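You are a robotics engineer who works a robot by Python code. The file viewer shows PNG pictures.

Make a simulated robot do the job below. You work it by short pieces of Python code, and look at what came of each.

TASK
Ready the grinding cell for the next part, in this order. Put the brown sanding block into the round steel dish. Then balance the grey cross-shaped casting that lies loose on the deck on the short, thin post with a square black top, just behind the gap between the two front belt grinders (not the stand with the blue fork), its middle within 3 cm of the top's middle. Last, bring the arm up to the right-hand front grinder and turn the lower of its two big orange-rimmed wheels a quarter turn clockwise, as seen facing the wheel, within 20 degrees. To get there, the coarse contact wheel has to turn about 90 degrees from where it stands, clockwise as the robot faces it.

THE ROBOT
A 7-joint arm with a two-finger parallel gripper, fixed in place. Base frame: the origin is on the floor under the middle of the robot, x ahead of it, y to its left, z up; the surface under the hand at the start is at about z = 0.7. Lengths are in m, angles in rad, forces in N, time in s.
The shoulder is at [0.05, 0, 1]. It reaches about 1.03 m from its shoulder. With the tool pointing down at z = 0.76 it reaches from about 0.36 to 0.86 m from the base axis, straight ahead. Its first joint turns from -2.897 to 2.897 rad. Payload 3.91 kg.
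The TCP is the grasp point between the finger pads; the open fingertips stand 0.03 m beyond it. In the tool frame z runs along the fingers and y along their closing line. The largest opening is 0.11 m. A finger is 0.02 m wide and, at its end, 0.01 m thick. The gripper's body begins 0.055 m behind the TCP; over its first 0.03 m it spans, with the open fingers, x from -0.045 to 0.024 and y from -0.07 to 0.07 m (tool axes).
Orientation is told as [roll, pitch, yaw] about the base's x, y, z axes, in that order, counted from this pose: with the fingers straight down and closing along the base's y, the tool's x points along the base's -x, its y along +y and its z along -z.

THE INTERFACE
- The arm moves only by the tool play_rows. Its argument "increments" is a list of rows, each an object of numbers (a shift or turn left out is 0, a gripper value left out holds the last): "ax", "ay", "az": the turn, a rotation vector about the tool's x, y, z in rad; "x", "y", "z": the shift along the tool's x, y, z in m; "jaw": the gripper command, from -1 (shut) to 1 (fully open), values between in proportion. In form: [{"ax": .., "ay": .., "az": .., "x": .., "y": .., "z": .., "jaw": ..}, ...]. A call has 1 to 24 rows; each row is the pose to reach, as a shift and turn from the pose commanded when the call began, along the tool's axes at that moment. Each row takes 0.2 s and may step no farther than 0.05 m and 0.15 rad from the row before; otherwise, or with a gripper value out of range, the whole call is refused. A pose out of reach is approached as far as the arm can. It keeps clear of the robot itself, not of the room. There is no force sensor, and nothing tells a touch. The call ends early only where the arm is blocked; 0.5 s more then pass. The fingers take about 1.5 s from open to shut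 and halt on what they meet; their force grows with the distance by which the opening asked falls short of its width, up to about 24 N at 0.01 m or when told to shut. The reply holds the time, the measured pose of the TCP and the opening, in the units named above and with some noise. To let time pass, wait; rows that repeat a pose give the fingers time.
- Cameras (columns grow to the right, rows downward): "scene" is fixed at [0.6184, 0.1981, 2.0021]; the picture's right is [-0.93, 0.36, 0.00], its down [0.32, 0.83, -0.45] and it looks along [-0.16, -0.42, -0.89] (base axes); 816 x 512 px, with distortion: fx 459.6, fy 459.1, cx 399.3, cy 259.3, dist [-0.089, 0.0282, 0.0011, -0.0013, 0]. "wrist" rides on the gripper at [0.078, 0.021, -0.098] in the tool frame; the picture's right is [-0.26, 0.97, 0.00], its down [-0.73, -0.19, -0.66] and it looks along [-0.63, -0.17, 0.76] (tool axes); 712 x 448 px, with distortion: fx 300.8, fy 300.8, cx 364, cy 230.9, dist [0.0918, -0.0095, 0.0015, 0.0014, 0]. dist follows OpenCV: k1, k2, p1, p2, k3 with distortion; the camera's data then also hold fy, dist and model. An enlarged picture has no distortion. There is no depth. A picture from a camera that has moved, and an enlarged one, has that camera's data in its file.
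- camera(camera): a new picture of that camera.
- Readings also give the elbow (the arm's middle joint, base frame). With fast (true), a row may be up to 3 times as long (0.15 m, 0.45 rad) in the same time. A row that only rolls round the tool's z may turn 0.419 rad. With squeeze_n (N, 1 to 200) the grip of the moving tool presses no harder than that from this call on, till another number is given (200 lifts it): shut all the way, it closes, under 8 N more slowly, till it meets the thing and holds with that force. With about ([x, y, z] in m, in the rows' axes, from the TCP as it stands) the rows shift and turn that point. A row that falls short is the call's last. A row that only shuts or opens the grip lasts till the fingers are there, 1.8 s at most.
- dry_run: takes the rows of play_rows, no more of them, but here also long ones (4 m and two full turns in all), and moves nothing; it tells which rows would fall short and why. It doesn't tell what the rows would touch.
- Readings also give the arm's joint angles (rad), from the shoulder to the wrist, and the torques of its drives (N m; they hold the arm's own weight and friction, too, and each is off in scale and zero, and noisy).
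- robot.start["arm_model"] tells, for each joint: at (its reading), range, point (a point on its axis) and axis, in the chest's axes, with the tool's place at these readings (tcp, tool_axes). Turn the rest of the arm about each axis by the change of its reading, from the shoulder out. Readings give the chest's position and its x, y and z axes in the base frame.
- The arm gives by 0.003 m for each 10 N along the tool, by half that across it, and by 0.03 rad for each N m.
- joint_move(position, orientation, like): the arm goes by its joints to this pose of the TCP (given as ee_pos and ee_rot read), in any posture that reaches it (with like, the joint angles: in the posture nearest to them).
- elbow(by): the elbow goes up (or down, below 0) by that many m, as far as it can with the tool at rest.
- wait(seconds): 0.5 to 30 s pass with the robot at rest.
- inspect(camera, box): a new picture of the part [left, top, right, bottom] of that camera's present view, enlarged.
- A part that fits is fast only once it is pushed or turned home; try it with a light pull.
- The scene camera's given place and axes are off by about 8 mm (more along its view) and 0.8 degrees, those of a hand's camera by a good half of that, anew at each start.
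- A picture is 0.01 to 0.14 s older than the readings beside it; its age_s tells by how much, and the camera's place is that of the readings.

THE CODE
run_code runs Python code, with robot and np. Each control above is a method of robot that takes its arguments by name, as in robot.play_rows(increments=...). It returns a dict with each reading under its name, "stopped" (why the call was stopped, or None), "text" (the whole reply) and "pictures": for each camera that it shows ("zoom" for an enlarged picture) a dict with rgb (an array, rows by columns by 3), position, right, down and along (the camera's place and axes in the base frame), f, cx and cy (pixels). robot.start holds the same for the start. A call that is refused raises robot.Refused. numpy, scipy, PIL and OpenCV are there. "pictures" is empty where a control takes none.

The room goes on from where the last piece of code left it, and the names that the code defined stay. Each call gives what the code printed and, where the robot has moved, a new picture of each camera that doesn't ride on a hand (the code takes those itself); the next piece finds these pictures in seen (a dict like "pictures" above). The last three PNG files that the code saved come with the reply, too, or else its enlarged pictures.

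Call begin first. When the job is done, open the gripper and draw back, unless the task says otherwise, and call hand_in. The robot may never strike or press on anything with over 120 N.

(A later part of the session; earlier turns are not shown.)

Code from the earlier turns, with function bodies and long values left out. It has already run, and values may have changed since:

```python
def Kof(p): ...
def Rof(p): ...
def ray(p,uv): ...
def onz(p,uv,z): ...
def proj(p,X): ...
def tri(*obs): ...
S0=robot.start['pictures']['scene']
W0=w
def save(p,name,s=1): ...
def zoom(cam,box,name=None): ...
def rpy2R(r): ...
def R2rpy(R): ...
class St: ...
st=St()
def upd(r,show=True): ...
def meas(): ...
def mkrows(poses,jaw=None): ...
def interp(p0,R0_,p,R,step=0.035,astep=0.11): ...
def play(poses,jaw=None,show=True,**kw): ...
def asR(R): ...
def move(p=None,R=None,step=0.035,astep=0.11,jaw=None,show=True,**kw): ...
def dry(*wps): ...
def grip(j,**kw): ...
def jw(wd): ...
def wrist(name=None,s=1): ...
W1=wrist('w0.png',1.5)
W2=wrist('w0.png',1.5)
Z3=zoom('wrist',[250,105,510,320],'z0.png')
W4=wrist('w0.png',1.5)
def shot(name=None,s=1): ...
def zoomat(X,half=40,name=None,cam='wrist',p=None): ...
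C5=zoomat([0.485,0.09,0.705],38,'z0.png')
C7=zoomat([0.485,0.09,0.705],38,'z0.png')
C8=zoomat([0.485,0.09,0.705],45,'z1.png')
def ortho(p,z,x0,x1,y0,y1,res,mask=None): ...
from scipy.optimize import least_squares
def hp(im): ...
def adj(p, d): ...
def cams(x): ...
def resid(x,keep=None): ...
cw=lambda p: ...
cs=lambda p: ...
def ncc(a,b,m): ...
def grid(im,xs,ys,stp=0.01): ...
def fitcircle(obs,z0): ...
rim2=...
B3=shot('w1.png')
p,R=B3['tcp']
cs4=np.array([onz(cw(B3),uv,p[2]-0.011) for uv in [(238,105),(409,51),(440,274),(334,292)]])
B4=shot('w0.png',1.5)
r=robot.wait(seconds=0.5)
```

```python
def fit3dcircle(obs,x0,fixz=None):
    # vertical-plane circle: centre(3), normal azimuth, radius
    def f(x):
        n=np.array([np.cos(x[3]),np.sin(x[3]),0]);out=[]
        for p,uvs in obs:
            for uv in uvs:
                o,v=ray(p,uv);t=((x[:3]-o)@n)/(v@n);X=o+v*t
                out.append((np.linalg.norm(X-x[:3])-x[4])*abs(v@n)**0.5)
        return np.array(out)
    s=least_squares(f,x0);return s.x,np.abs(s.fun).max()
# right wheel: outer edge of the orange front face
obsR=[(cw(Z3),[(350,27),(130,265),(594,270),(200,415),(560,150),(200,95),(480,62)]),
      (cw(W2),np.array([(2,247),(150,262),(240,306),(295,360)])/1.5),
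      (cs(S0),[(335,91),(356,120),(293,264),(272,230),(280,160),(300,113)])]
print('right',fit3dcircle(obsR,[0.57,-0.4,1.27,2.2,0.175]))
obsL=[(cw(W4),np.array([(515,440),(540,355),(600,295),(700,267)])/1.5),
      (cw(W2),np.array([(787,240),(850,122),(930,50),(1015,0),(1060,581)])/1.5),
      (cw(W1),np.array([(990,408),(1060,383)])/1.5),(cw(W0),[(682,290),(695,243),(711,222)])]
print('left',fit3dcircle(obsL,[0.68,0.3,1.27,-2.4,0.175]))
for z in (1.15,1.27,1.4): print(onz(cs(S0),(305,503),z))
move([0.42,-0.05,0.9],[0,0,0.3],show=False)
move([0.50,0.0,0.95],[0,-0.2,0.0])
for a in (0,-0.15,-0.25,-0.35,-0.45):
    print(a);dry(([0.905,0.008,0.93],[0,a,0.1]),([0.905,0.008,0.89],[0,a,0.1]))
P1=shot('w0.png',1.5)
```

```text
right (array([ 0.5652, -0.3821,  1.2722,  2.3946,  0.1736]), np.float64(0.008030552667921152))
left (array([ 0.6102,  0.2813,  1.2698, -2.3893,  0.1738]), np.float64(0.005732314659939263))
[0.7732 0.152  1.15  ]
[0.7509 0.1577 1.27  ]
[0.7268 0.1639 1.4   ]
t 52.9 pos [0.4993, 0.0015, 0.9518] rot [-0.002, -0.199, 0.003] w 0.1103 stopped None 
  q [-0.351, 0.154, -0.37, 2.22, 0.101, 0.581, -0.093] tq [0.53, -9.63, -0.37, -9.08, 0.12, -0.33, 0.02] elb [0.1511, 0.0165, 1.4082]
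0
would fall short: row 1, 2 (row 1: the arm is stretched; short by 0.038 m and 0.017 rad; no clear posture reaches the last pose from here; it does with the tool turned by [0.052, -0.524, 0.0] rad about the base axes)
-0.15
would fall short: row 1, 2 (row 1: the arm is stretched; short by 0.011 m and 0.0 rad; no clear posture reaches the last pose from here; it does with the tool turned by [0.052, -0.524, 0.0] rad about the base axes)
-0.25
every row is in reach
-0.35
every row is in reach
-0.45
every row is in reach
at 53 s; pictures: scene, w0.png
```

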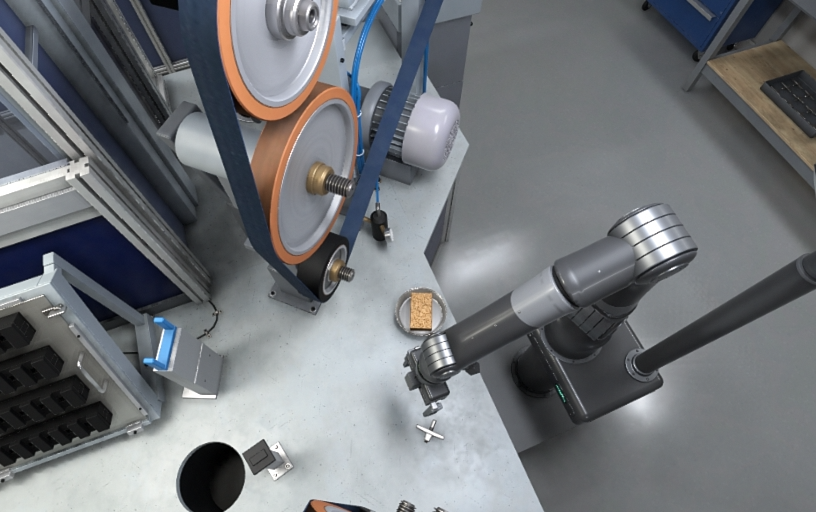

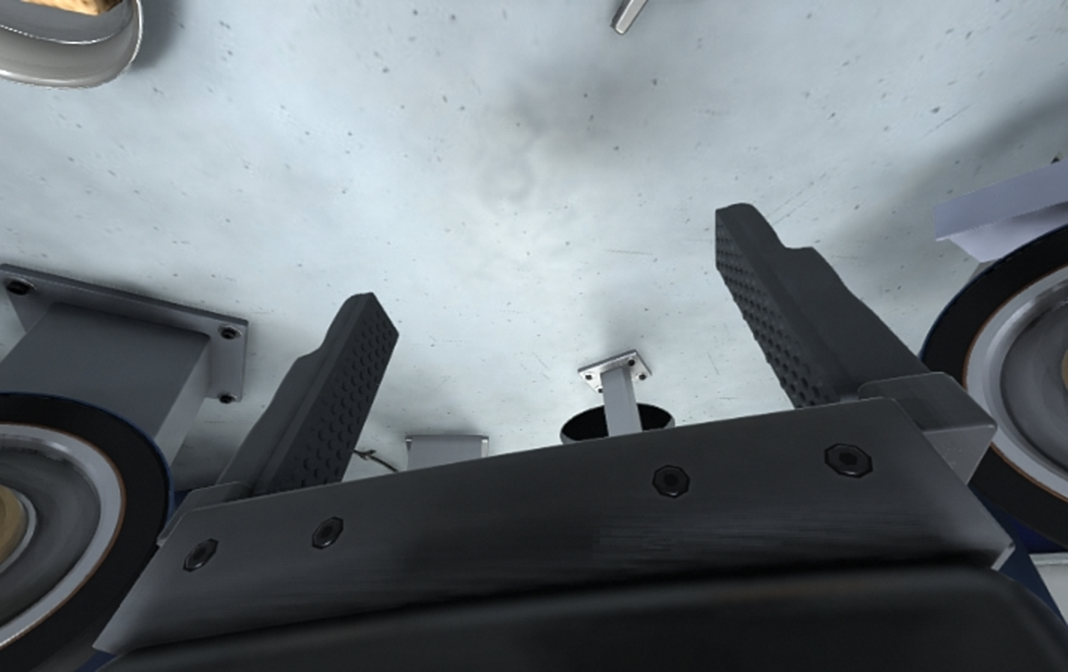

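```python
move([0.62,-0.03,0.97],[0,-0.5,0.0],show=False)
move([0.76,-0.03,0.95],[0,-0.6,0.0])
P2=shot('w0.png',1.5); PZ2=zoomat([0.9,0.008,0.86],45,'z0.png')
```

```text
t 55.8 pos [0.7594, -0.0288, 0.95] rot [0.003, -0.596, 0.002] w 0.1103 stopped None 
  q [-0.11, 0.565, -0.215, 1.681, 0.44, 0.333, -0.415] tq [0.42, -17.26, -0.98, -10.4, 0.21, -0.72, 0.02] elb [0.3065, 0.0187, 1.3329]
at 56 s; pictures: scene, w0.png, z0.png
```

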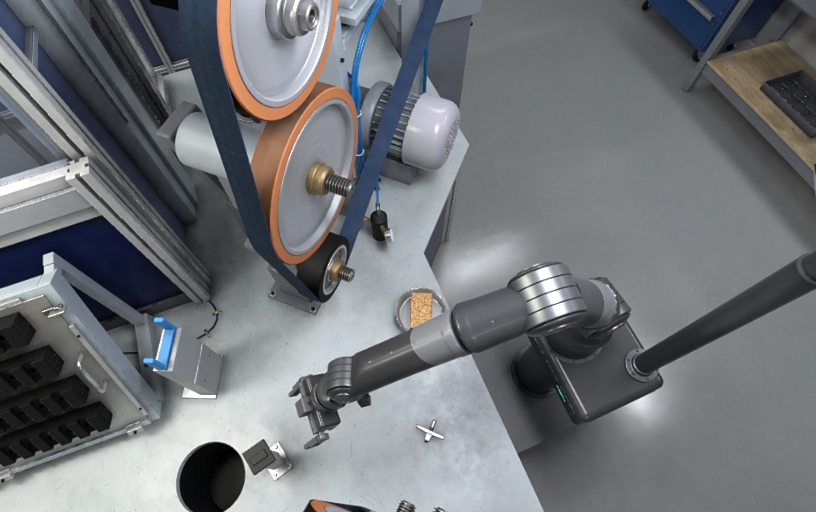

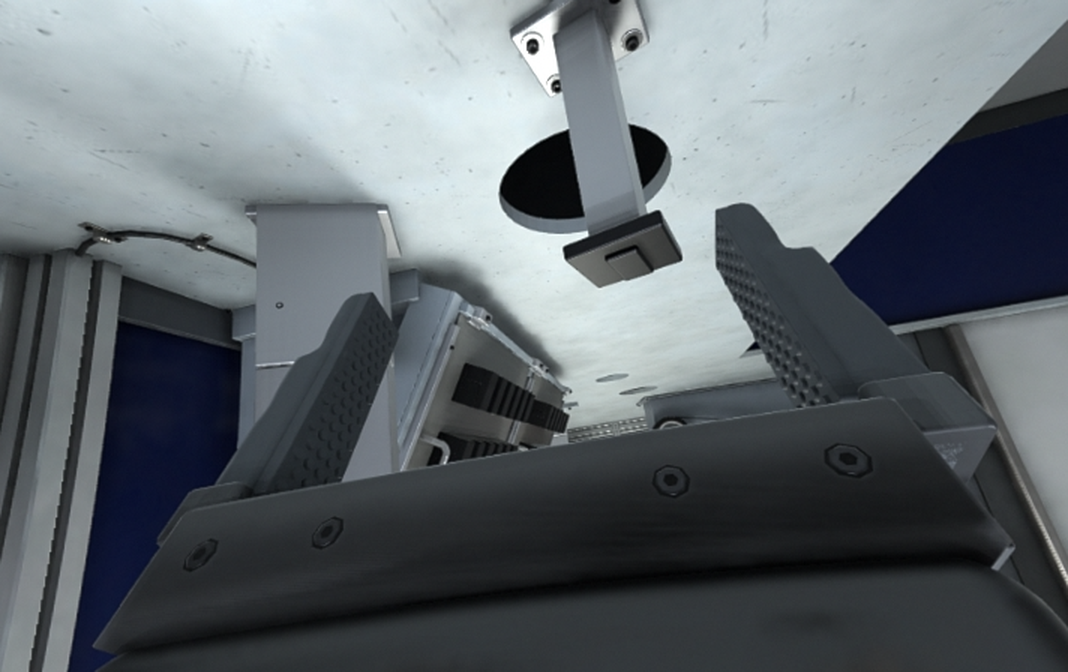

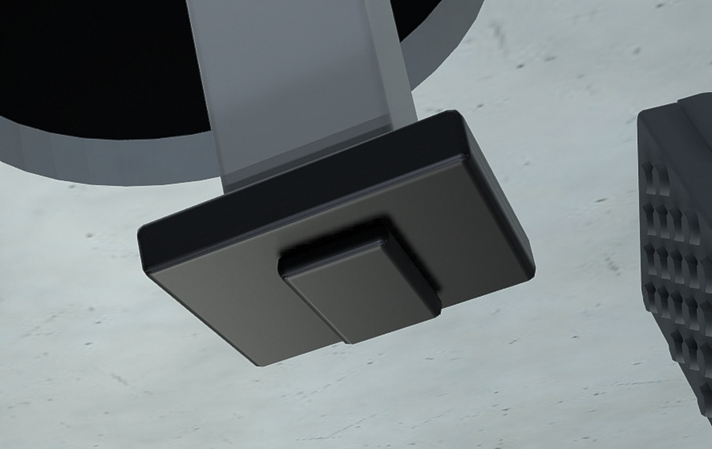

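```python
move([0.87,-0.01,0.96],[0,-0.3,0.0])
r=robot.wait(seconds=0.5);upd(r,False)
P3=shot(); PZ3=zoomat([0.9,0.008,0.86],60,'z0.png')
move([0.89,0.005,0.925],[0,-0.33,0.2],step=0.02)
r=robot.wait(seconds=0.5);upd(r,False)
P4=shot('w0.png',1.5); PZ4=zoomat([0.9,0.008,0.86],75,'z1.png')
```

```text
t 57.2 pos [0.8713, -0.0087, 0.9592] rot [-0.002, -0.299, 0.003] w 0.1103 stopped None 
  q [-0.131, 0.958, -0.34, 0.88, 0.328, 1.044, -0.155] tq [-0.32, -22.12, -2.38, -11.62, -0.01, -0.46, 0.06] elb [0.4156, 0.0348, 1.2108]
t 58.9 pos [0.8901, 0.0044, 0.9244] rot [-0.001, -0.327, 0.198] w 0.1103 stopped None 
  q [-0.091, 1.031, -0.257, 0.815, 0.339, 1.004, -0.346] tq [-0.12, -23.51, -1.59, -11.35, 0.2, -0.49, 0.08] elb [0.4311, 0.0256, 1.1821]
at 59 s; pictures: scene, z0.png, w0.png, z1.png
```

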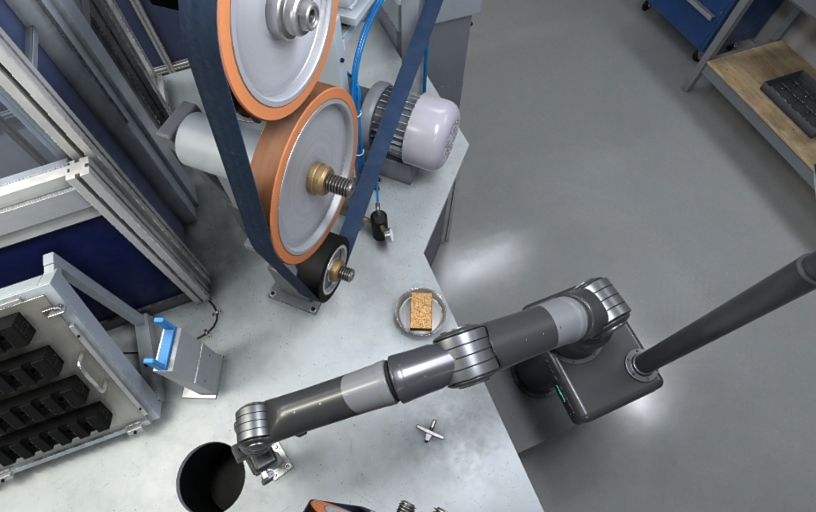

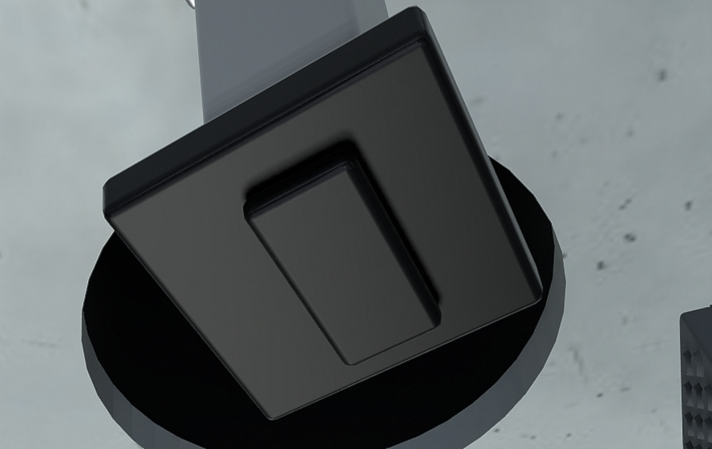

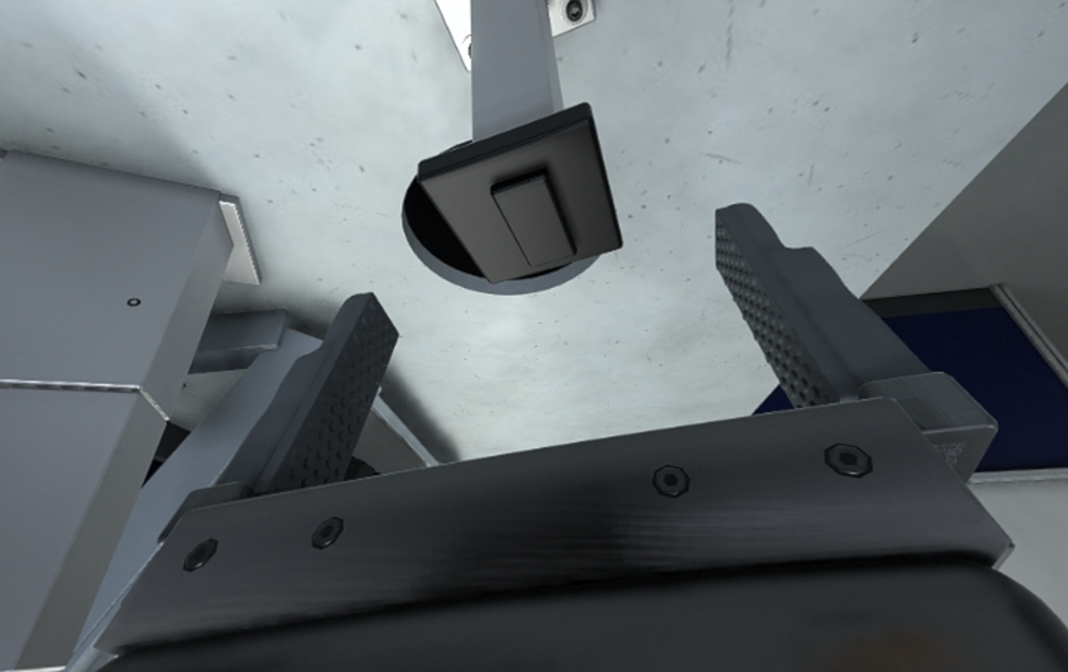

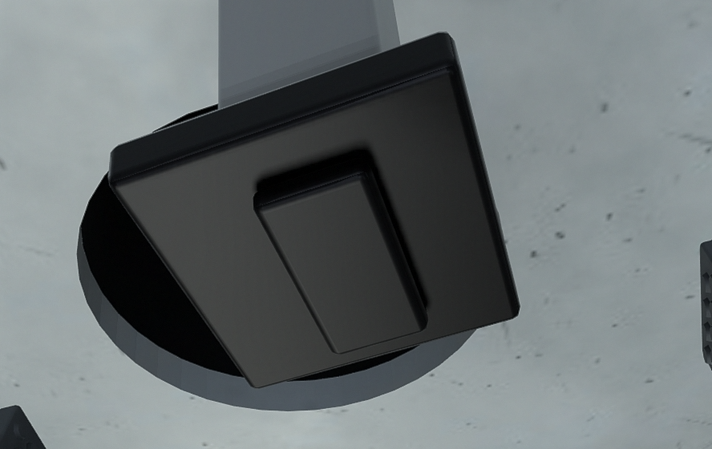

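```python
pl=[[(146,273),(107,218),(112,184)],[(465,155),(424,38),(453,67)],[(534,277),(540,298),(517,316)],[(260,366),(273,419),(257,387)]]
pd=[[(283,277),(249,217),(258,210)],[(383,238),(347,162),(363,173)],[(437,317),(436,326),(423,329)],[(348,343),(350,364),(337,353)]]
for nm,L in (('plate',pl),('pad',pd)):
    X=[]
    for c in L:
        x,e=tri(*[(cw(p),uv) for p,uv in zip((PZ2,PZ3,PZ4),c)]);X.append(x);print(nm,x,e)
    X=np.array(X);d=(X[3]+X[2]-X[0]-X[1])/2;print(' mean',X.mean(0),'dir',np.arctan2(d[1],d[0]),np.linalg.norm(d),np.linalg.norm(X[1]-X[0]))
# cross features from earlier zooms
f={'barA_flash':[(C7,(44,164)),(C8,(119,384)),(C5,(209,389))],'barB_flash':[(C7,(511,232)),(C8,(487,120)),(C5,(424,116))],
   'stemflashL':[(C7,(257,35)),(C8,(167,161)),(C5,(188,211))],'stemflashR':[(C7,(322,44)),(C8,(216,126)),(C5,(217,175))],
   'gateL':[(C7,(242,364)),(C8,(376,403)),(C5,(423,353))],'gateR':[(C7,(289,371)),(C8,(414,379)),(C5,(446,327))],
   'barA_top':[(C7,(52,196)),(C8,(135,402)),(C5,(222,398))],'barB_top':[(C7,(497,255)),(C8,(496,143)),(C5,(431,137))],
   'lug_top':[(C7,(232,266)),(C8,(300,340)),(C5,(340,320))],'stem_top':[(C7,(268,65)),(C8,(195,175)),(C5,(208,214))]}
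F={}
for k,o in f.items():
    F[k],e=tri(*[(cw(p),uv) for p,uv in o]);print(k,F[k],e)
move([0.85,-0.01,0.96],[0,-0.33,0.1],show=False)
move([0.55,0.0,0.92],[0,-0.33,0.0])
```

```text
plate [ 0.8786 -0.0287  0.8706] [0.0004, 0.0007, 0.0007]
plate [0.8641 0.0255 0.8701] [0.0005, 0.0007, 0.0004]
plate [0.9181 0.04   0.8704] [0.0007, 0.0006, 0.0002]
plate [ 0.9325 -0.0138  0.8705] [0.0003, 0.0005, 0.0005]
 mean [0.8983 0.0058 0.8704] dir 0.26637162008662363 0.05594664502376596 0.05603679737651029
pad [ 0.8819 -0.0059  0.8755] [0.0004, 0.0005, 0.0004]
pad [0.8774 0.0112 0.8747] [0.0006, 0.0007, 0.0004]
pad [0.9131 0.0206 0.8761] [0.0005, 0.0007, 0.0004]
pad [0.9182 0.0039 0.8754] [0.0003, 0.0004, 0.0003]
 mean [0.8977 0.0075 0.8754] dir 0.2609889918524116 0.03727840437977136 0.017761521741818748
barA_flash [0.5212 0.0522 0.7024] [0.0003, 0.0004, 0.0001]
barB_flash [0.4633 0.1094 0.7046] [0.0004, 0.0006, 0.0002]
stemflashL [0.4749 0.0563 0.7023] [0.0002, 0.0002, 0.0]
stemflashR [0.4682 0.0641 0.7011] [0.0005, 0.0004, 0.0001]
gateL [0.5201 0.1014 0.7066] [0.0002, 0.0004, 0.0003]
gateR [0.5136 0.1071 0.7078] [0.0003, 0.0004, 0.0001]
barA_top [0.5195 0.055  0.7107] [0.0003, 0.0007, 0.0004]
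barB_top [0.4659 0.1097 0.7096] [0.0006, 0.0008, 0.0002]
lug_top [0.5066 0.0844 0.7074] [0.0005, 0.0004, 0.0001]
stem_top [0.4758 0.0607 0.7048] [0.0002, 0.0006, 0.0004]
t 62.5 pos [0.5483, 0.0, 0.9201] rot [0.006, -0.33, -0.001] w 0.1103 stopped None 
  q [-0.319, 0.272, -0.356, 2.19, 0.278, 0.377, -0.25] tq [0.22, -10.61, -1.04, -9.09, -0.01, -0.38, 0.05] elb [0.1944, 0.0331, 1.3959]
at 63 s; pictures: scene
```

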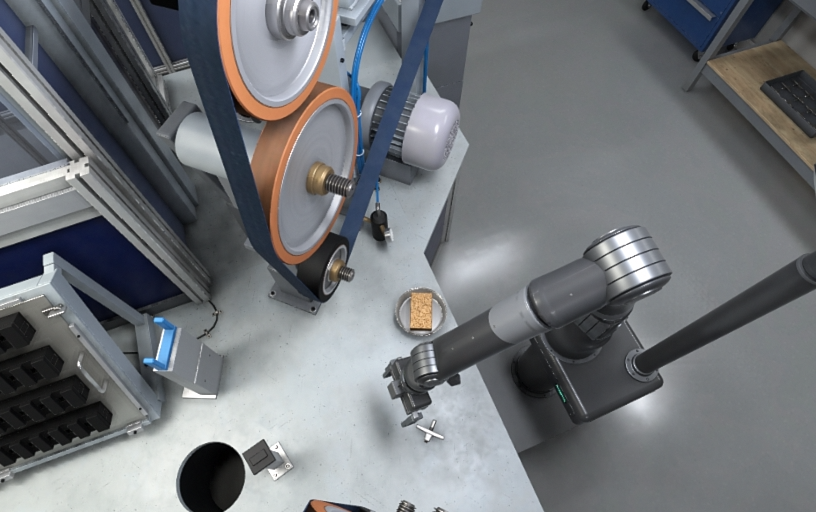

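```python
def intool(pic,uv,axis,val):
    p,R=pic['tcp'];o,v=ray(cw(pic),uv);o=R.T@(o-p);v=R.T@v
    return o+v*(val-o[axis])/v[axis]
for uv,y in (((373,292),-0.055),((398,335),-0.055),((716,209),0.055),((716,265),0.055)):
    print(intool(P4,np.array(uv)/1.5,1,y))
PIT=-0.28; YC=0.791
dry(([0.47,0.06,0.80],[0,PIT,YC]),([0.49,0.08,0.73],[0,PIT,YC]))
move([0.47,0.04,0.85],[0,PIT,YC],show=False)
move([0.475,0.062,0.78],[0,PIT,YC],step=0.02)
r=robot.wait(seconds=0.5);upd(r,False)
K1=shot('w0.png',1.5); KZ1=zoomat([0.495,0.083,0.705],65,'z0.png')
```

```text
[ 0.0097 -0.055   0.028 ]
[-0.0086 -0.055   0.0267]
[0.0121 0.055  0.0241]
[-0.007   0.055   0.0247]
every row is in reach
t 65.9 pos [0.4741, 0.061, 0.7823] rot [0.004, -0.279, 0.794] w 0.1103 stopped None 
  q [0.19, 0.513, 0.269, 2.36, 0.646, 0.105, -1.396] tq [0.21, -12.84, 1.57, -4.17, 0.13, -0.18, 0.06] elb [0.2876, -0.0366, 1.3495]
at 66 s; pictures: scene, w0.png, z0.png
```

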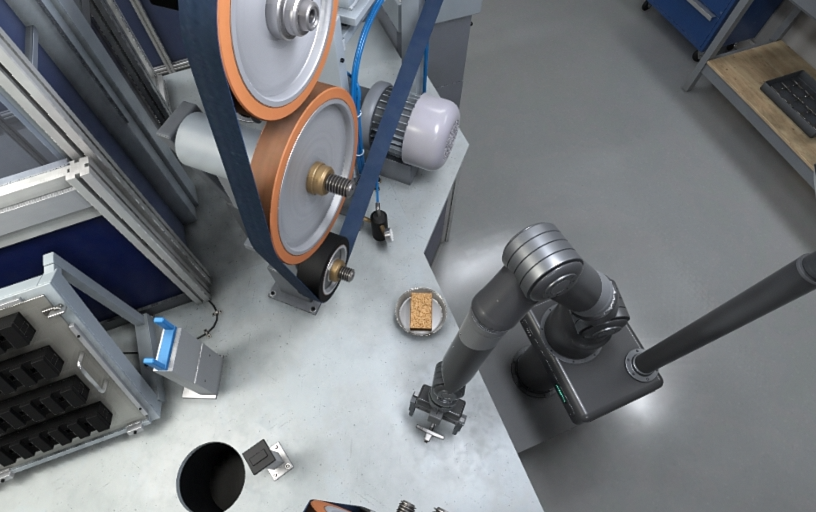

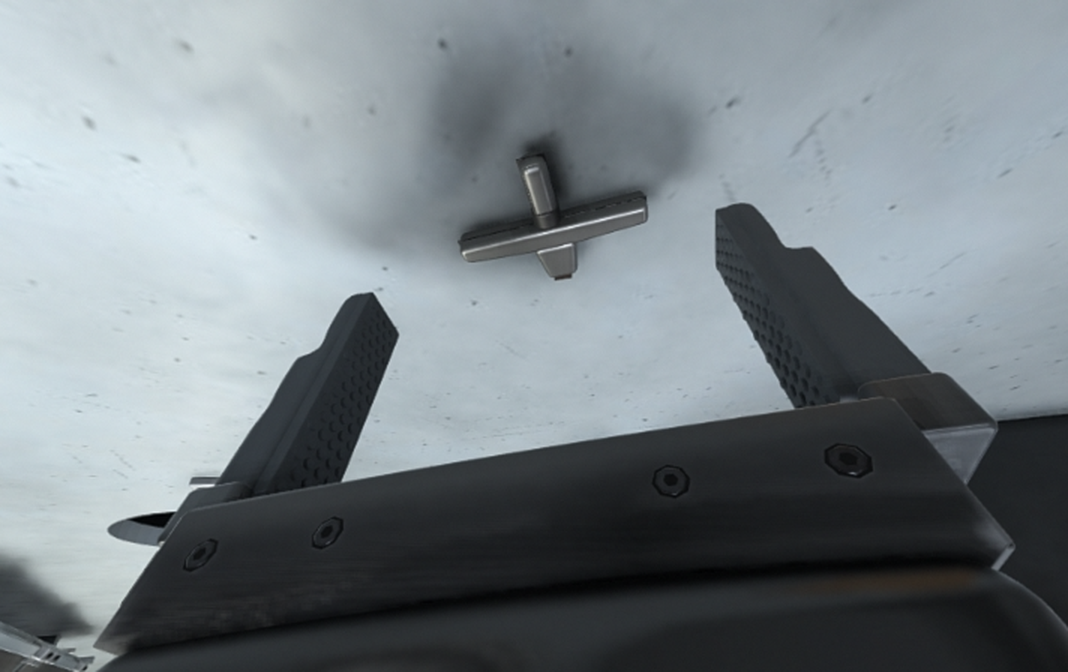

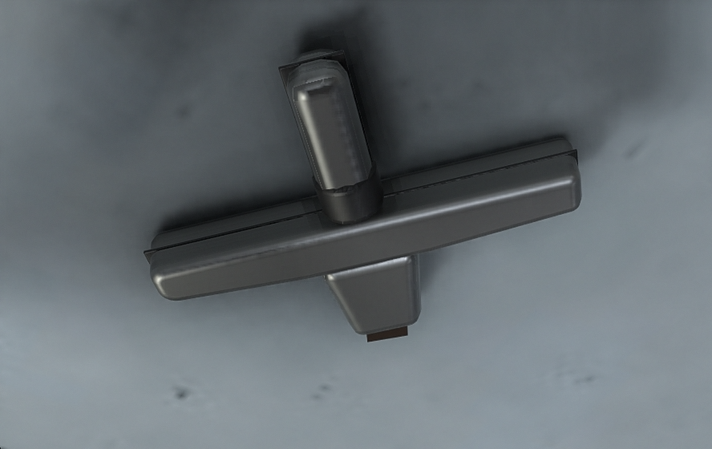

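```python
new={'barA_flash':(143,251),'barB_flash':(577,149),'stemflashL':(279,67),'stemflashR':(343,50),'gateL':(368,342),'gateR':(408,335),'barA_top':(159,279),'barB_top':(569,181),'stem_top':(303,96)}
for k,uv in new.items():
    F[k],e=tri(*([(cw(p),u) for p,u in f[k]]+[(cw(KZ1),uv)]));print(k,F[k],e)
for z in (0.704,): print(onz(cw(KZ1),new['barA_flash'],z),onz(cw(KZ1),new['barB_flash'],z))
fw=np.array([np.cos(YC),np.sin(YC),0])
barc=(F['barA_flash']+F['barB_flash'])/2+fw*0.0045
print('bar centre',barc)
RC=rpy2R([0,PIT,YC])
# tool point (x=+0.003,z=0.027) shall be over the bar centre; lowest corner (0.01,0.027) 1.5 mm above the deck
pg=barc-RC@np.array([0.003,0,0.0245]); pg[2]=0.6992+0.0015-(RC@np.array([0.01,0,0.027]))[2]
print('grip pose',pg)
move(pg+[0,0,0.02],RC,step=0.015)
move(pg+[0,0,0.006],RC,step=0.005)
r=robot.wait(seconds=0.7);upd(r)
K2=shot('w0.png',1.5)
```

```text
barA_flash [0.5204 0.0525 0.7032] [0.0005, 0.0006, 0.0003, 0.0012]
barB_flash [0.4622 0.1091 0.7061] [0.0007, 0.001, 0.0003, 0.0014]
stemflashL [0.4737 0.0564 0.704 ] [0.0006, 0.0007, 0.0003, 0.0014]
stemflashR [0.4668 0.0641 0.7033] [0.0007, 0.0009, 0.0004, 0.0015]
gateL [0.5188 0.1013 0.708 ] [0.0007, 0.0007, 0.0001, 0.0013]
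gateR [0.5125 0.107  0.709 ] [0.0006, 0.0008, 0.0002, 0.0013]
barA_top [0.5193 0.0553 0.7105] [0.0002, 0.0011, 0.0003, 0.0013]
barB_top [0.4653 0.1096 0.7103] [0.0009, 0.0007, 0.0004, 0.0008]
stem_top [0.4742 0.0607 0.7077] [0.001, 0.0009, 0.0002, 0.0014]
[0.5189 0.053  0.704 ] [0.4619 0.1109 0.704 ]
bar centre [0.4945 0.084  0.7046]
grip pose [0.4918 0.0812 0.7294]
t 67.5 pos [0.491, 0.0816, 0.7508] rot [0.003, -0.278, 0.792] w 0.1103 stopped None 
  q [0.15, 0.614, 0.279, 2.302, 0.649, 0.045, -1.375] tq [0.42, -14.22, 2.0, -4.12, -0.05, -0.01, 0.01] elb [0.3226, -0.0296, 1.3193]
t 68.5 pos [0.4911, 0.0817, 0.7361] rot [0.004, -0.278, 0.794] w 0.1103 stopped None 
  q [0.176, 0.658, 0.307, 2.295, 0.639, 0.007, -1.382] tq [0.43, -14.21, 2.22, -4.11, 0.01, -0.18, 0.02] elb [0.3338, -0.0412, 1.3076]
t 69.2 pos [0.4912, 0.0814, 0.7363] rot [0.004, -0.278, 0.794] w 0.1103 stopped None 
  q [0.176, 0.658, 0.307, 2.295, 0.639, 0.007, -1.382] tq [-0.14, -14.2, 2.08, -3.8, 0.07, -0.09, 0.05] elb [0.3331, -0.0404, 1.3089]
at 69 s; pictures: scene, w0.png
```

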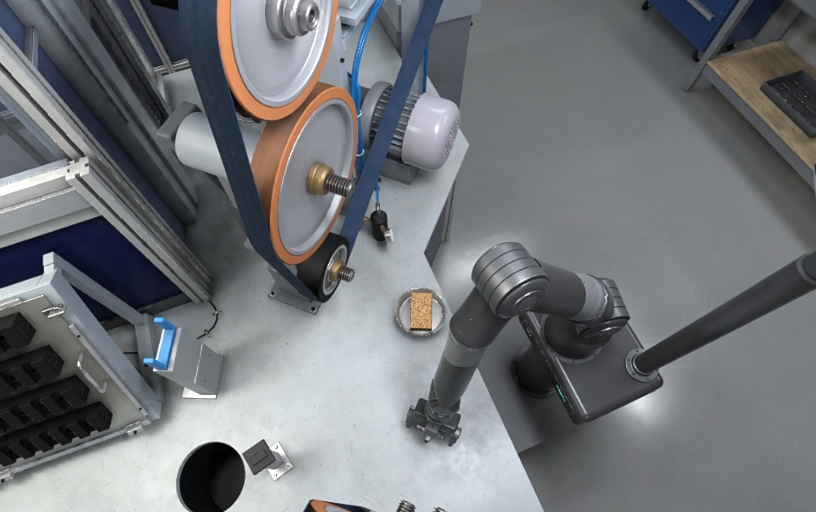

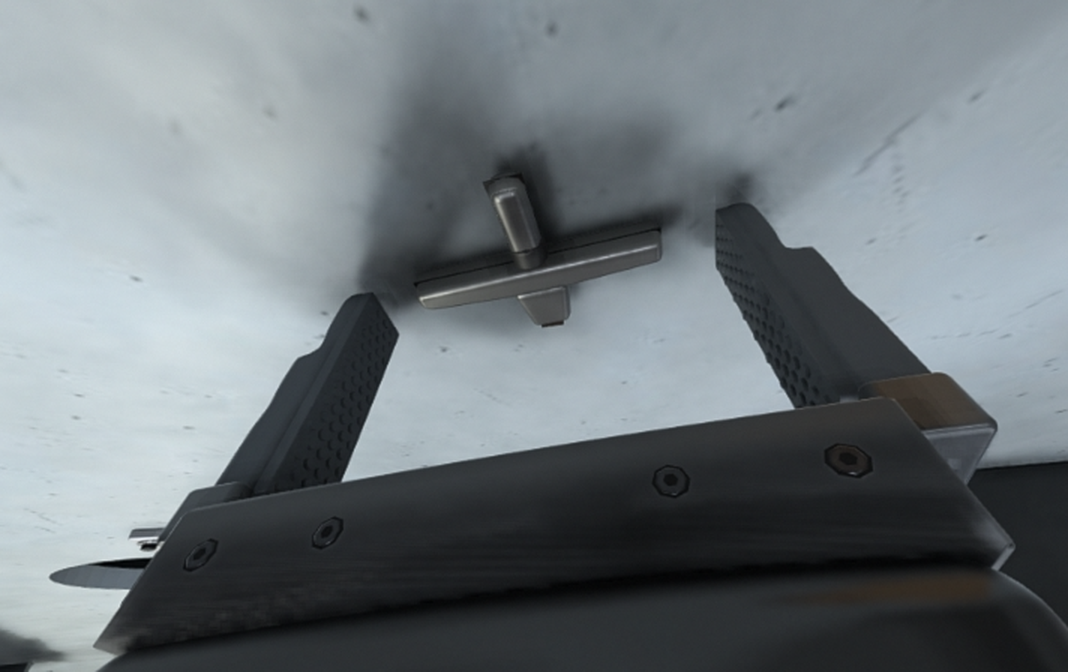

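```python
print(onz(cw(K2),np.array((415,284))/1.5,0.704),onz(cw(K2),np.array((661,228))/1.5,0.704))
base=np.array(st.last['joint torques'])
for dz in (0.004,0.0025,0.001,0.0,-0.001):
    move(pg+[0,0,dz],RC,show=False)
    r=robot.wait(seconds=0.5);upd(r,False)
    print(dz,r['ee_pos'],r['ee_rot'],np.array(r['joint torques'])-base)
    if r['joint torques'][1]-base[1]>1.5: break
K3=shot('w0.png',1.5)
```

```text
[0.519 0.052 0.704] [0.4626 0.1089 0.704 ]
0.004 [0.4915, 0.0819, 0.7352] [0.004, -0.278, 0.794] [ 0.12 -0.01  0.07  0.07  0.    0.   -0.04]
0.0025 [0.4906, 0.0805, 0.7338] [0.004, -0.278, 0.794] [-0.22  0.07 -0.05 -0.1  -0.02  0.03 -0.01]
0.001 [0.4916, 0.0813, 0.7319] [0.002, -0.278, 0.794] [ 0.06  0.35  0.    0.25 -0.02  0.04  0.  ]
0.0 [0.4916, 0.0813, 0.7318] [0.0, -0.28, 0.793] [ 0.11  0.98 -0.4   0.4   0.    0.12  0.02]
-0.001 [0.4916, 0.0813, 0.7318] [0.0, -0.28, 0.793] [ 0.3   2.05 -0.57  0.87 -0.04 -0.02 -0.01]
at 74 s; pictures: scene, w0.png
```

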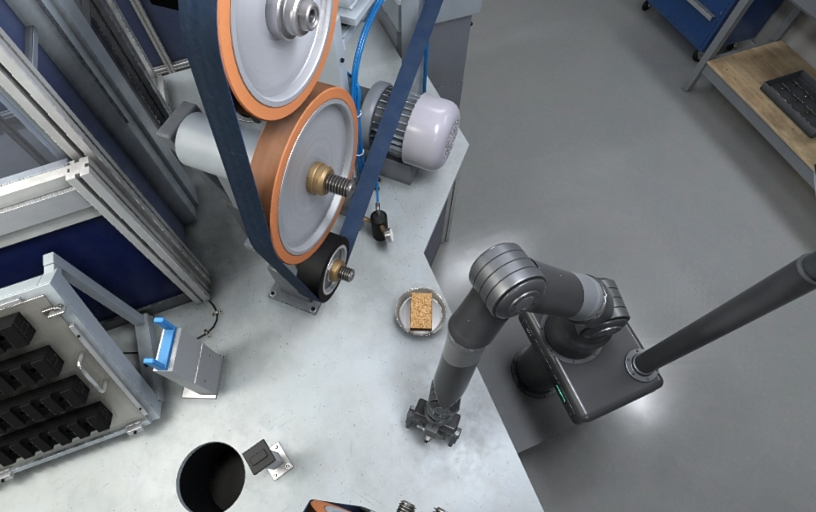

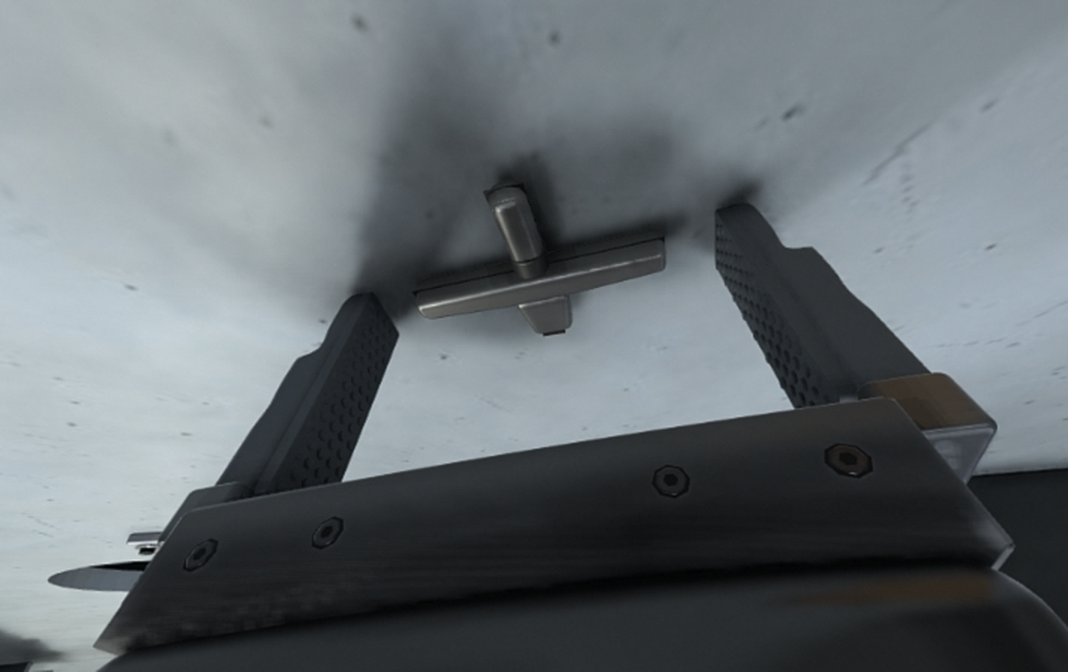

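```python
pg2=pg.copy();pg2[2]=0.7328
move(pg2,RC,show=False)
r=robot.wait(seconds=0.5);upd(r)
grip(jw(0.092),squeeze_n=6)
grip(-1,squeeze_n=6)
r=robot.play_rows(increments=[{'jaw':-1}]*3,squeeze_n=18);upd(r)
r=robot.wait(seconds=0.5);upd(r)
K4=shot(); KZ4=zoom('wrist',[250,100,480,245],'z0.png'); gripz=meas()
move(pg2+[0,0,0.03],RC,step=0.006)
K5=shot(); KZ5=zoom('wrist',[250,100,480,245],'z1.png')
```

```text
t 74.8 pos [0.4902, 0.0819, 0.7337] rot [0.004, -0.28, 0.795] w 0.1101 stopped None 
  q [0.182, 0.665, 0.312, 2.295, 0.635, 0.0, -1.381] tq [-0.11, -14.48, 2.02, -3.99, 0.02, -0.06, 0.05] elb [0.3378, -0.038, 1.3055]
t 76.4 pos [0.4905, 0.082, 0.7335] rot [0.004, -0.28, 0.795] w 0.092 stopped None 
  q [0.18, 0.665, 0.312, 2.295, 0.634, 0.0, -1.379] tq [-0.7, -14.2, 1.95, -3.77, 0.11, -0.02, 0.07] elb [0.3383, -0.0409, 1.3047]
t 77.9 pos [0.4905, 0.0823, 0.7338] rot [0.006, -0.277, 0.793] w 0.0797 stopped None 
  q [0.178, 0.665, 0.311, 2.295, 0.634, 0.002, -1.377] tq [-0.13, -14.88, 2.05, -3.8, 0.03, -0.05, 0.06] elb [0.3358, -0.0406, 1.3072]
t 78.5 pos [0.4906, 0.0823, 0.7338] rot [0.002, -0.279, 0.793] w 0.0795 stopped None 
  q [0.18, 0.665, 0.312, 2.295, 0.632, -0.002, -1.377] tq [0.23, -14.5, 2.16, -3.45, 0.01, -0.07, 0.04] elb [0.3358, -0.0386, 1.3062]
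t 79.0 pos [0.4906, 0.0822, 0.7338] rot [0.002, -0.279, 0.793] w 0.0794 stopped None 
  q [0.18, 0.665, 0.312, 2.295, 0.632, -0.003, -1.377] tq [0.18, -14.42, 2.18, -3.83, 0.04, -0.07, 0.02] elb [0.3358, -0.0386, 1.3062]
t 80.6 pos [0.4908, 0.081, 0.7634] rot [0.0, -0.279, 0.793] w 0.0794 stopped None 
  q [0.126, 0.574, 0.255, 2.307, 0.634, 0.079, -1.346] tq [-0.7, -13.79, 1.42, -4.76, 0.03, -0.05, 0.07] elb [0.3091, -0.0227, 1.3319]
at 81 s; pictures: scene, z0.png, z1.png
```

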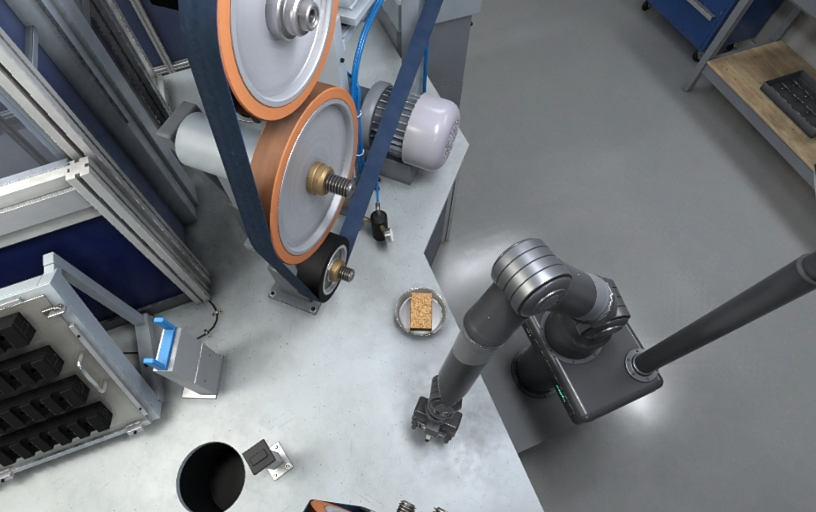

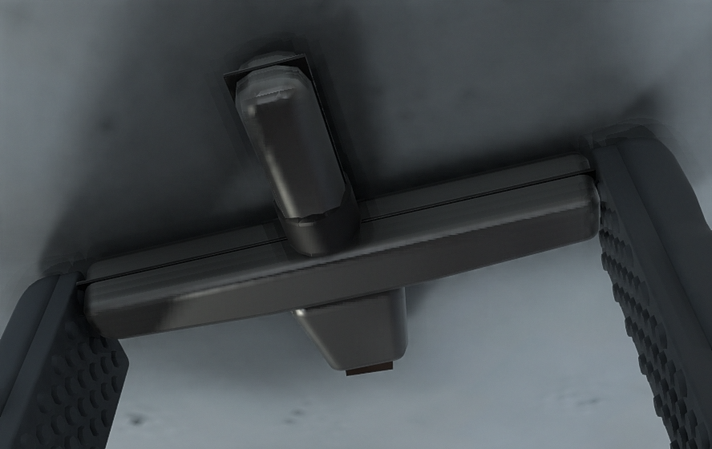

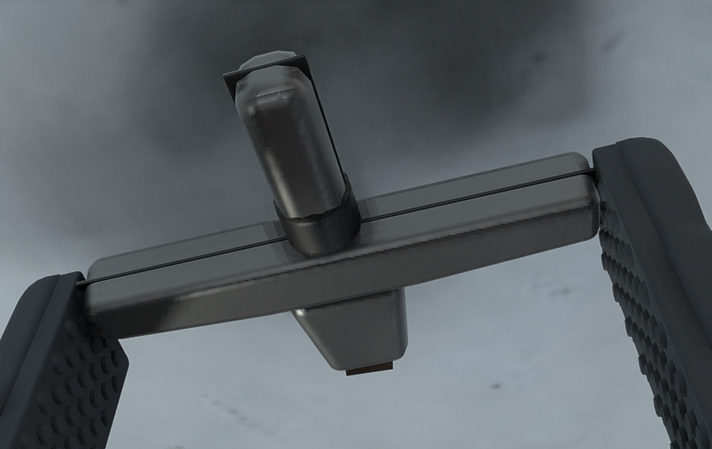

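```python
YP=0.263; RP=rpy2R([0,PIT,YP]); fp=np.array([np.cos(YP),np.sin(YP),0])
pad=np.array([0.898,0.0068,0.876])
pp=pad+fp*(0.002-0.004)+[0,0,0.0338]
print(pp)
dry(([0.5,0.03,0.85],RC),([0.56,-0.02,0.94],RP),([0.8,-0.01,0.95],RP),(pp+[0,0,0.035],RP),(pp,RP))
move([0.5,0.03,0.85],RC,step=0.02,show=False)
move([0.56,-0.02,0.94],RP,step=0.02,astep=0.07,show=False)
move([0.8,-0.01,0.95],RP,step=0.025)
move(pp+[0,0,0.03],RP,step=0.015)
r=robot.wait(seconds=0.7);upd(r)
K6=shot('w0.png',1.5); KZ6=zoom('wrist',[250,60,480,245],'z1.png')
```

```text
[0.8961 0.0063 0.9098]
every row is in reach
t 86.6 pos [0.8004, -0.0084, 0.9521] rot [0.002, -0.281, 0.264] w 0.0794 stopped None 
  q [-0.117, 0.766, -0.26, 1.25, 0.342, 0.899, -0.496] tq [0.04, -20.81, -1.49, -11.7, 0.23, -0.39, 0.03] elb [0.3699, 0.0268, 1.2752]
t 88.6 pos [0.8958, 0.0062, 0.9391] rot [0.002, -0.283, 0.262] w 0.0794 stopped None 
  q [-0.068, 1.091, -0.251, 0.649, 0.332, 1.155, -0.38] tq [-0.4, -24.77, -1.52, -11.94, 0.19, -0.51, 0.01] elb [0.4372, 0.0167, 1.1642]
t 89.3 pos [0.8957, 0.0063, 0.9392] rot [0.002, -0.283, 0.264] w 0.0794 stopped None 
  q [-0.068, 1.091, -0.251, 0.649, 0.332, 1.155, -0.38] tq [-0.12, -24.67, -1.39, -12.44, 0.14, -0.4, 0.03] elb [0.4401, 0.018, 1.1607]
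at 89 s; pictures: scene, w0.png, z1.png
```

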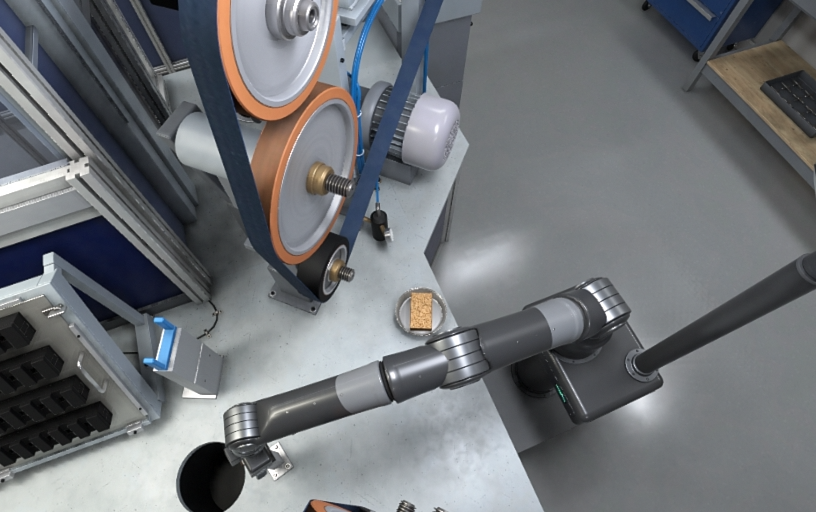

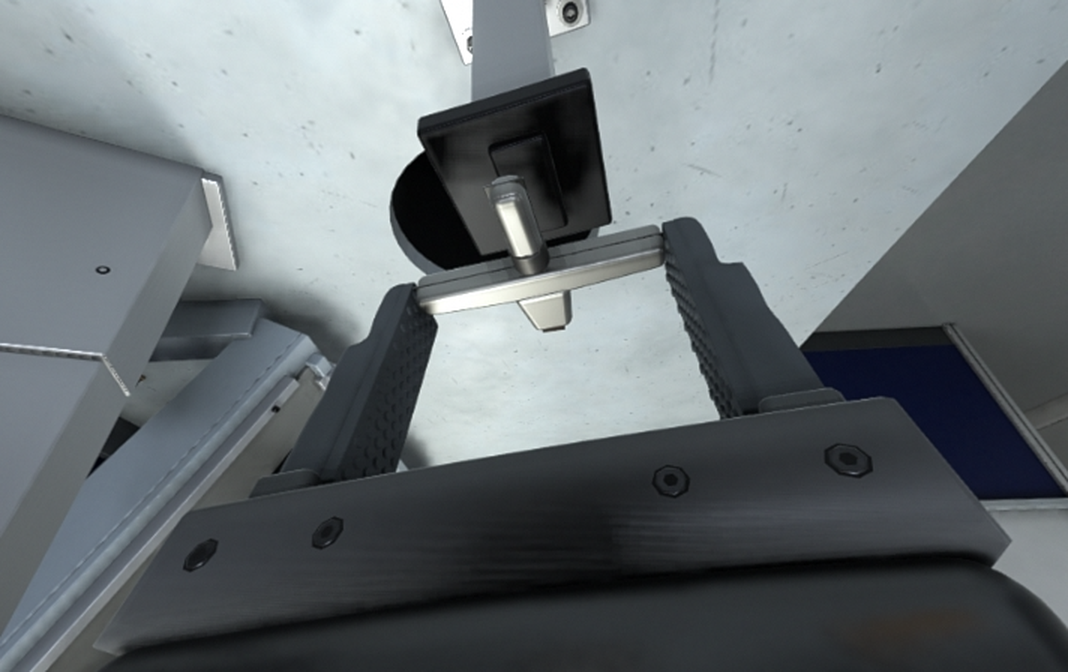

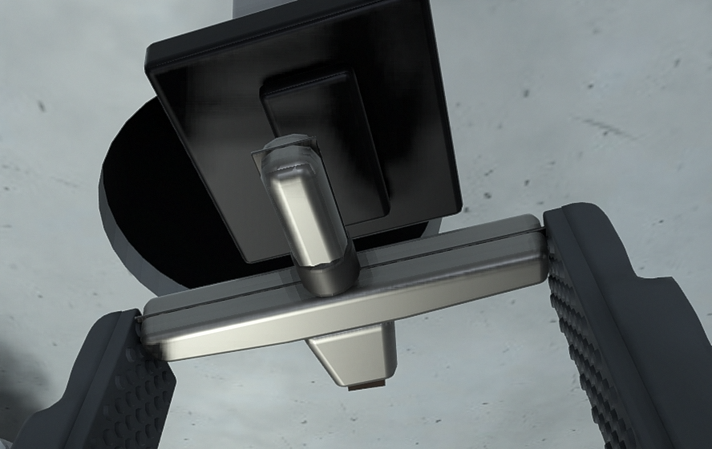

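```python
print([onz(cw(KZ6),uv,0.8705) for uv in [(148,72),(247,263),(459,211)]],[onz(cw(KZ6),uv,0.8755) for uv in [(264,96),(350,74),(385,214)]])
move(pp+[0,0,0.008],RP,step=0.006,show=False)
r=robot.wait(seconds=0.7);upd(r)
def tq(n=3):
    T=[];Pp=[]
    for i in range(n):
        r=robot.wait(seconds=0.5);upd(r,False);T.append(r['joint torques']);Pp.append(r['ee_pos'])
    return np.mean(T,0),np.mean(Pp,0)
base,_=tq()
for dz in (0.005,0.003,0.002,0.001,0.0,-0.001,-0.002,-0.003):
    move(pp+[0,0,dz],RP,show=False)
    t,p=tq(2)
    print(dz,p,st.last['ee_rot'],t-base)
    if t[1]-base[1]>1.3: break
K7=shot('w0.png',1.5); KZ7=zoom('wrist',[250,60,480,245],'z1.png')
```

```text
[array([ 0.8794, -0.0282,  0.8705]), array([ 0.9336, -0.014 ,  0.8705]), array([0.9186, 0.0402, 0.8705])] [array([ 0.8821, -0.0052,  0.8755]), array([0.8779, 0.0121, 0.8755]), array([0.9142, 0.0209, 0.8755])]
t 91.2 pos [0.8948, 0.007, 0.9179] rot [0.002, -0.283, 0.264] w 0.0794 stopped None 
  q [-0.072, 1.098, -0.246, 0.691, 0.333, 1.107, -0.389] tq [-0.07, -24.5, -1.33, -12.53, 0.15, -0.39, 0.06] elb [0.4417, 0.0183, 1.1577]
0.005 [0.8958 0.0076 0.9141] [0.002, -0.283, 0.264] [ 0.3033 -0.0467 -0.17   -0.1183  0.005   0.005  -0.    ]
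0.003 [0.8955 0.007  0.9133] [0.002, -0.283, 0.264] [ 0.2133 -0.0567  0.145   0.0367  0.005   0.01   -0.02  ]
0.002 [0.8943 0.0068 0.9117] [0.002, -0.283, 0.264] [ 0.1383 -0.0067 -0.05   -0.0133 -0.005   0.015  -0.02  ]
0.001 [0.8939 0.0073 0.912 ] [0.002, -0.283, 0.264] [ 0.2433  0.1183  0.125   0.1267  0.01    0.015  -0.01  ]
0.0 [0.8942 0.0061 0.9118] [0.002, -0.283, 0.264] [ 0.2233  0.0683 -0.055   0.0367  0.01    0.025  -0.005 ]
-0.001 [0.8943 0.0061 0.9115] [0.002, -0.283, 0.262] [-0.0017  2.1183  0.065   2.1767 -0.08    0.275  -0.015 ]
at 102 s; pictures: scene, w0.png, z1.png
```

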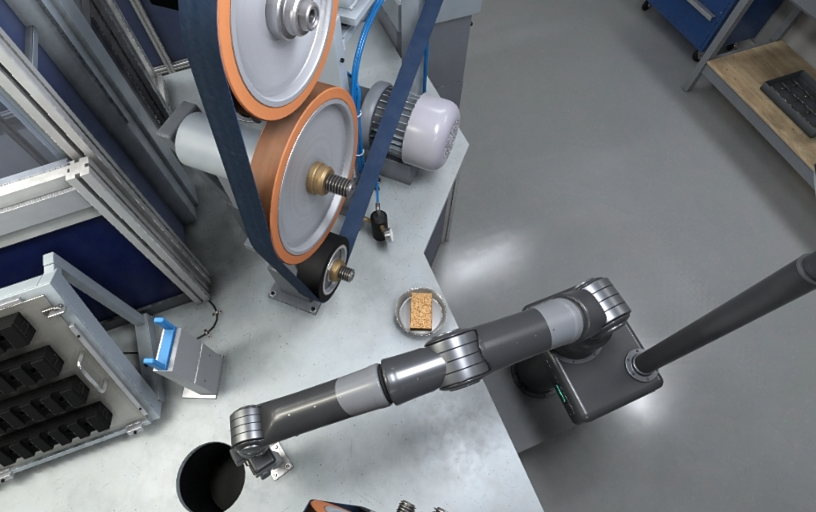

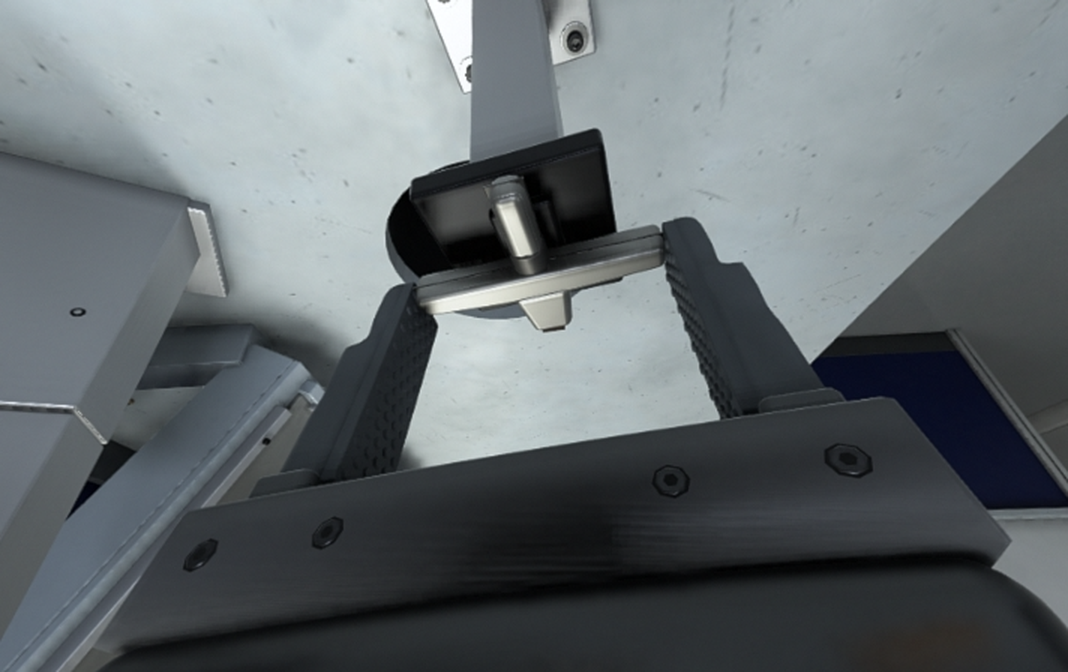

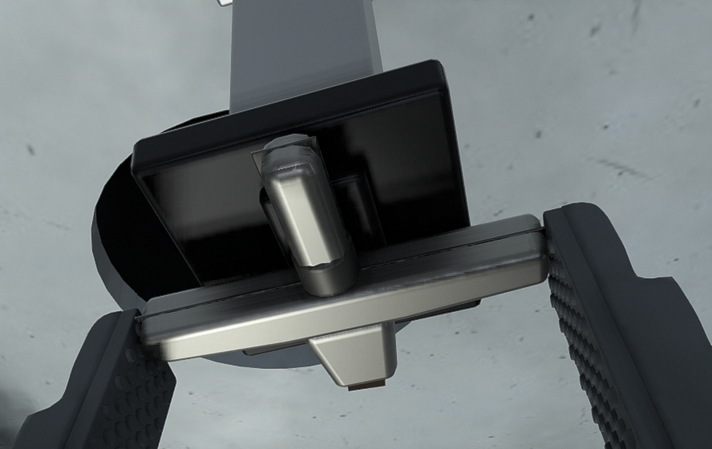

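```python
a,b=[onz(cw(KZ7),uv,0.9115-0.0338+0.005) for uv in [(136,316),(546,226)]]
mid=(a+b)/2+fp*0.0045
lat=np.array([-fp[1],fp[0],0])
pl7=[onz(cw(KZ7),uv,0.8705) for uv in [(136,172),(243,354),(480,305),(441,87)]]
print(a,b,mid,pl7,np.mean(pl7,0))
print('along',(mid-np.mean(pl7,0))@fp,'lateral',(mid-np.mean(pl7,0))@lat)
```

```text
[ 0.9039 -0.0328  0.8827] [0.8845 0.0451 0.8827] [0.8986 0.0073 0.8827] [array([ 0.8791, -0.0283,  0.8705]), array([ 0.9333, -0.0151,  0.8705]), array([0.9195, 0.0405, 0.8705]), array([0.8642, 0.0252, 0.8705])] [0.899  0.0056 0.8705]
along 2.131140808056844e-06 lateral 0.0017433772331366842
at 102 s; pictures: none, as the robot has not moved
```

```python
move(pp+[0,0,-0.0004],RP,show=False)
r=robot.play_rows(increments=[{'jaw':-1}]*3,squeeze_n=4);upd(r)
r=robot.play_rows(increments=[{'jaw':float(jw(w_))} for w_ in (0.084,0.086,0.088,0.09,0.093,0.096,0.1)]);upd(r)
grip(1)
r=robot.wait(seconds=1.0);upd(r)
KZ8=zoom('wrist',[250,60,480,245],'z1.png')
```

```text
t 103.0 pos [0.8951, 0.0082, 0.9099] rot [0.002, -0.281, 0.264] w 0.0798 stopped None 
  q [-0.072, 1.103, -0.244, 0.7, 0.333, 1.094, -0.391] tq [-0.7, -23.44, -1.07, -11.2, 0.24, -0.31, 0.06] elb [0.4412, 0.0172, 1.1577]
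t 104.8 pos [0.8952, 0.0054, 0.9086] rot [0.004, -0.281, 0.264] w 0.0996 stopped None 
  q [-0.07, 1.105, -0.243, 0.696, 0.333, 1.096, -0.391] tq [0.18, -24.1, -1.03, -12.03, 0.17, -0.28, 0.08] elb [0.4436, 0.0204, 1.1565]
t 105.4 pos [0.8953, 0.0054, 0.9086] rot [0.002, -0.281, 0.264] w 0.1097 stopped None 
  q [-0.07, 1.107, -0.243, 0.696, 0.332, 1.096, -0.391] tq [-0.35, -23.92, -1.4, -11.56, 0.13, -0.33, 0.04] elb [0.4436, 0.0204, 1.1565]
t 106.4 pos [0.8953, 0.0055, 0.9086] rot [0.002, -0.281, 0.264] w 0.1097 stopped None 
  q [-0.07, 1.107, -0.243, 0.696, 0.332, 1.096, -0.391] tq [-0.08, -23.76, -1.23, -11.8, 0.18, -0.3, 0.02] elb [0.4436, 0.0204, 1.1565]
at 106 s; pictures: scene, z1.png
```

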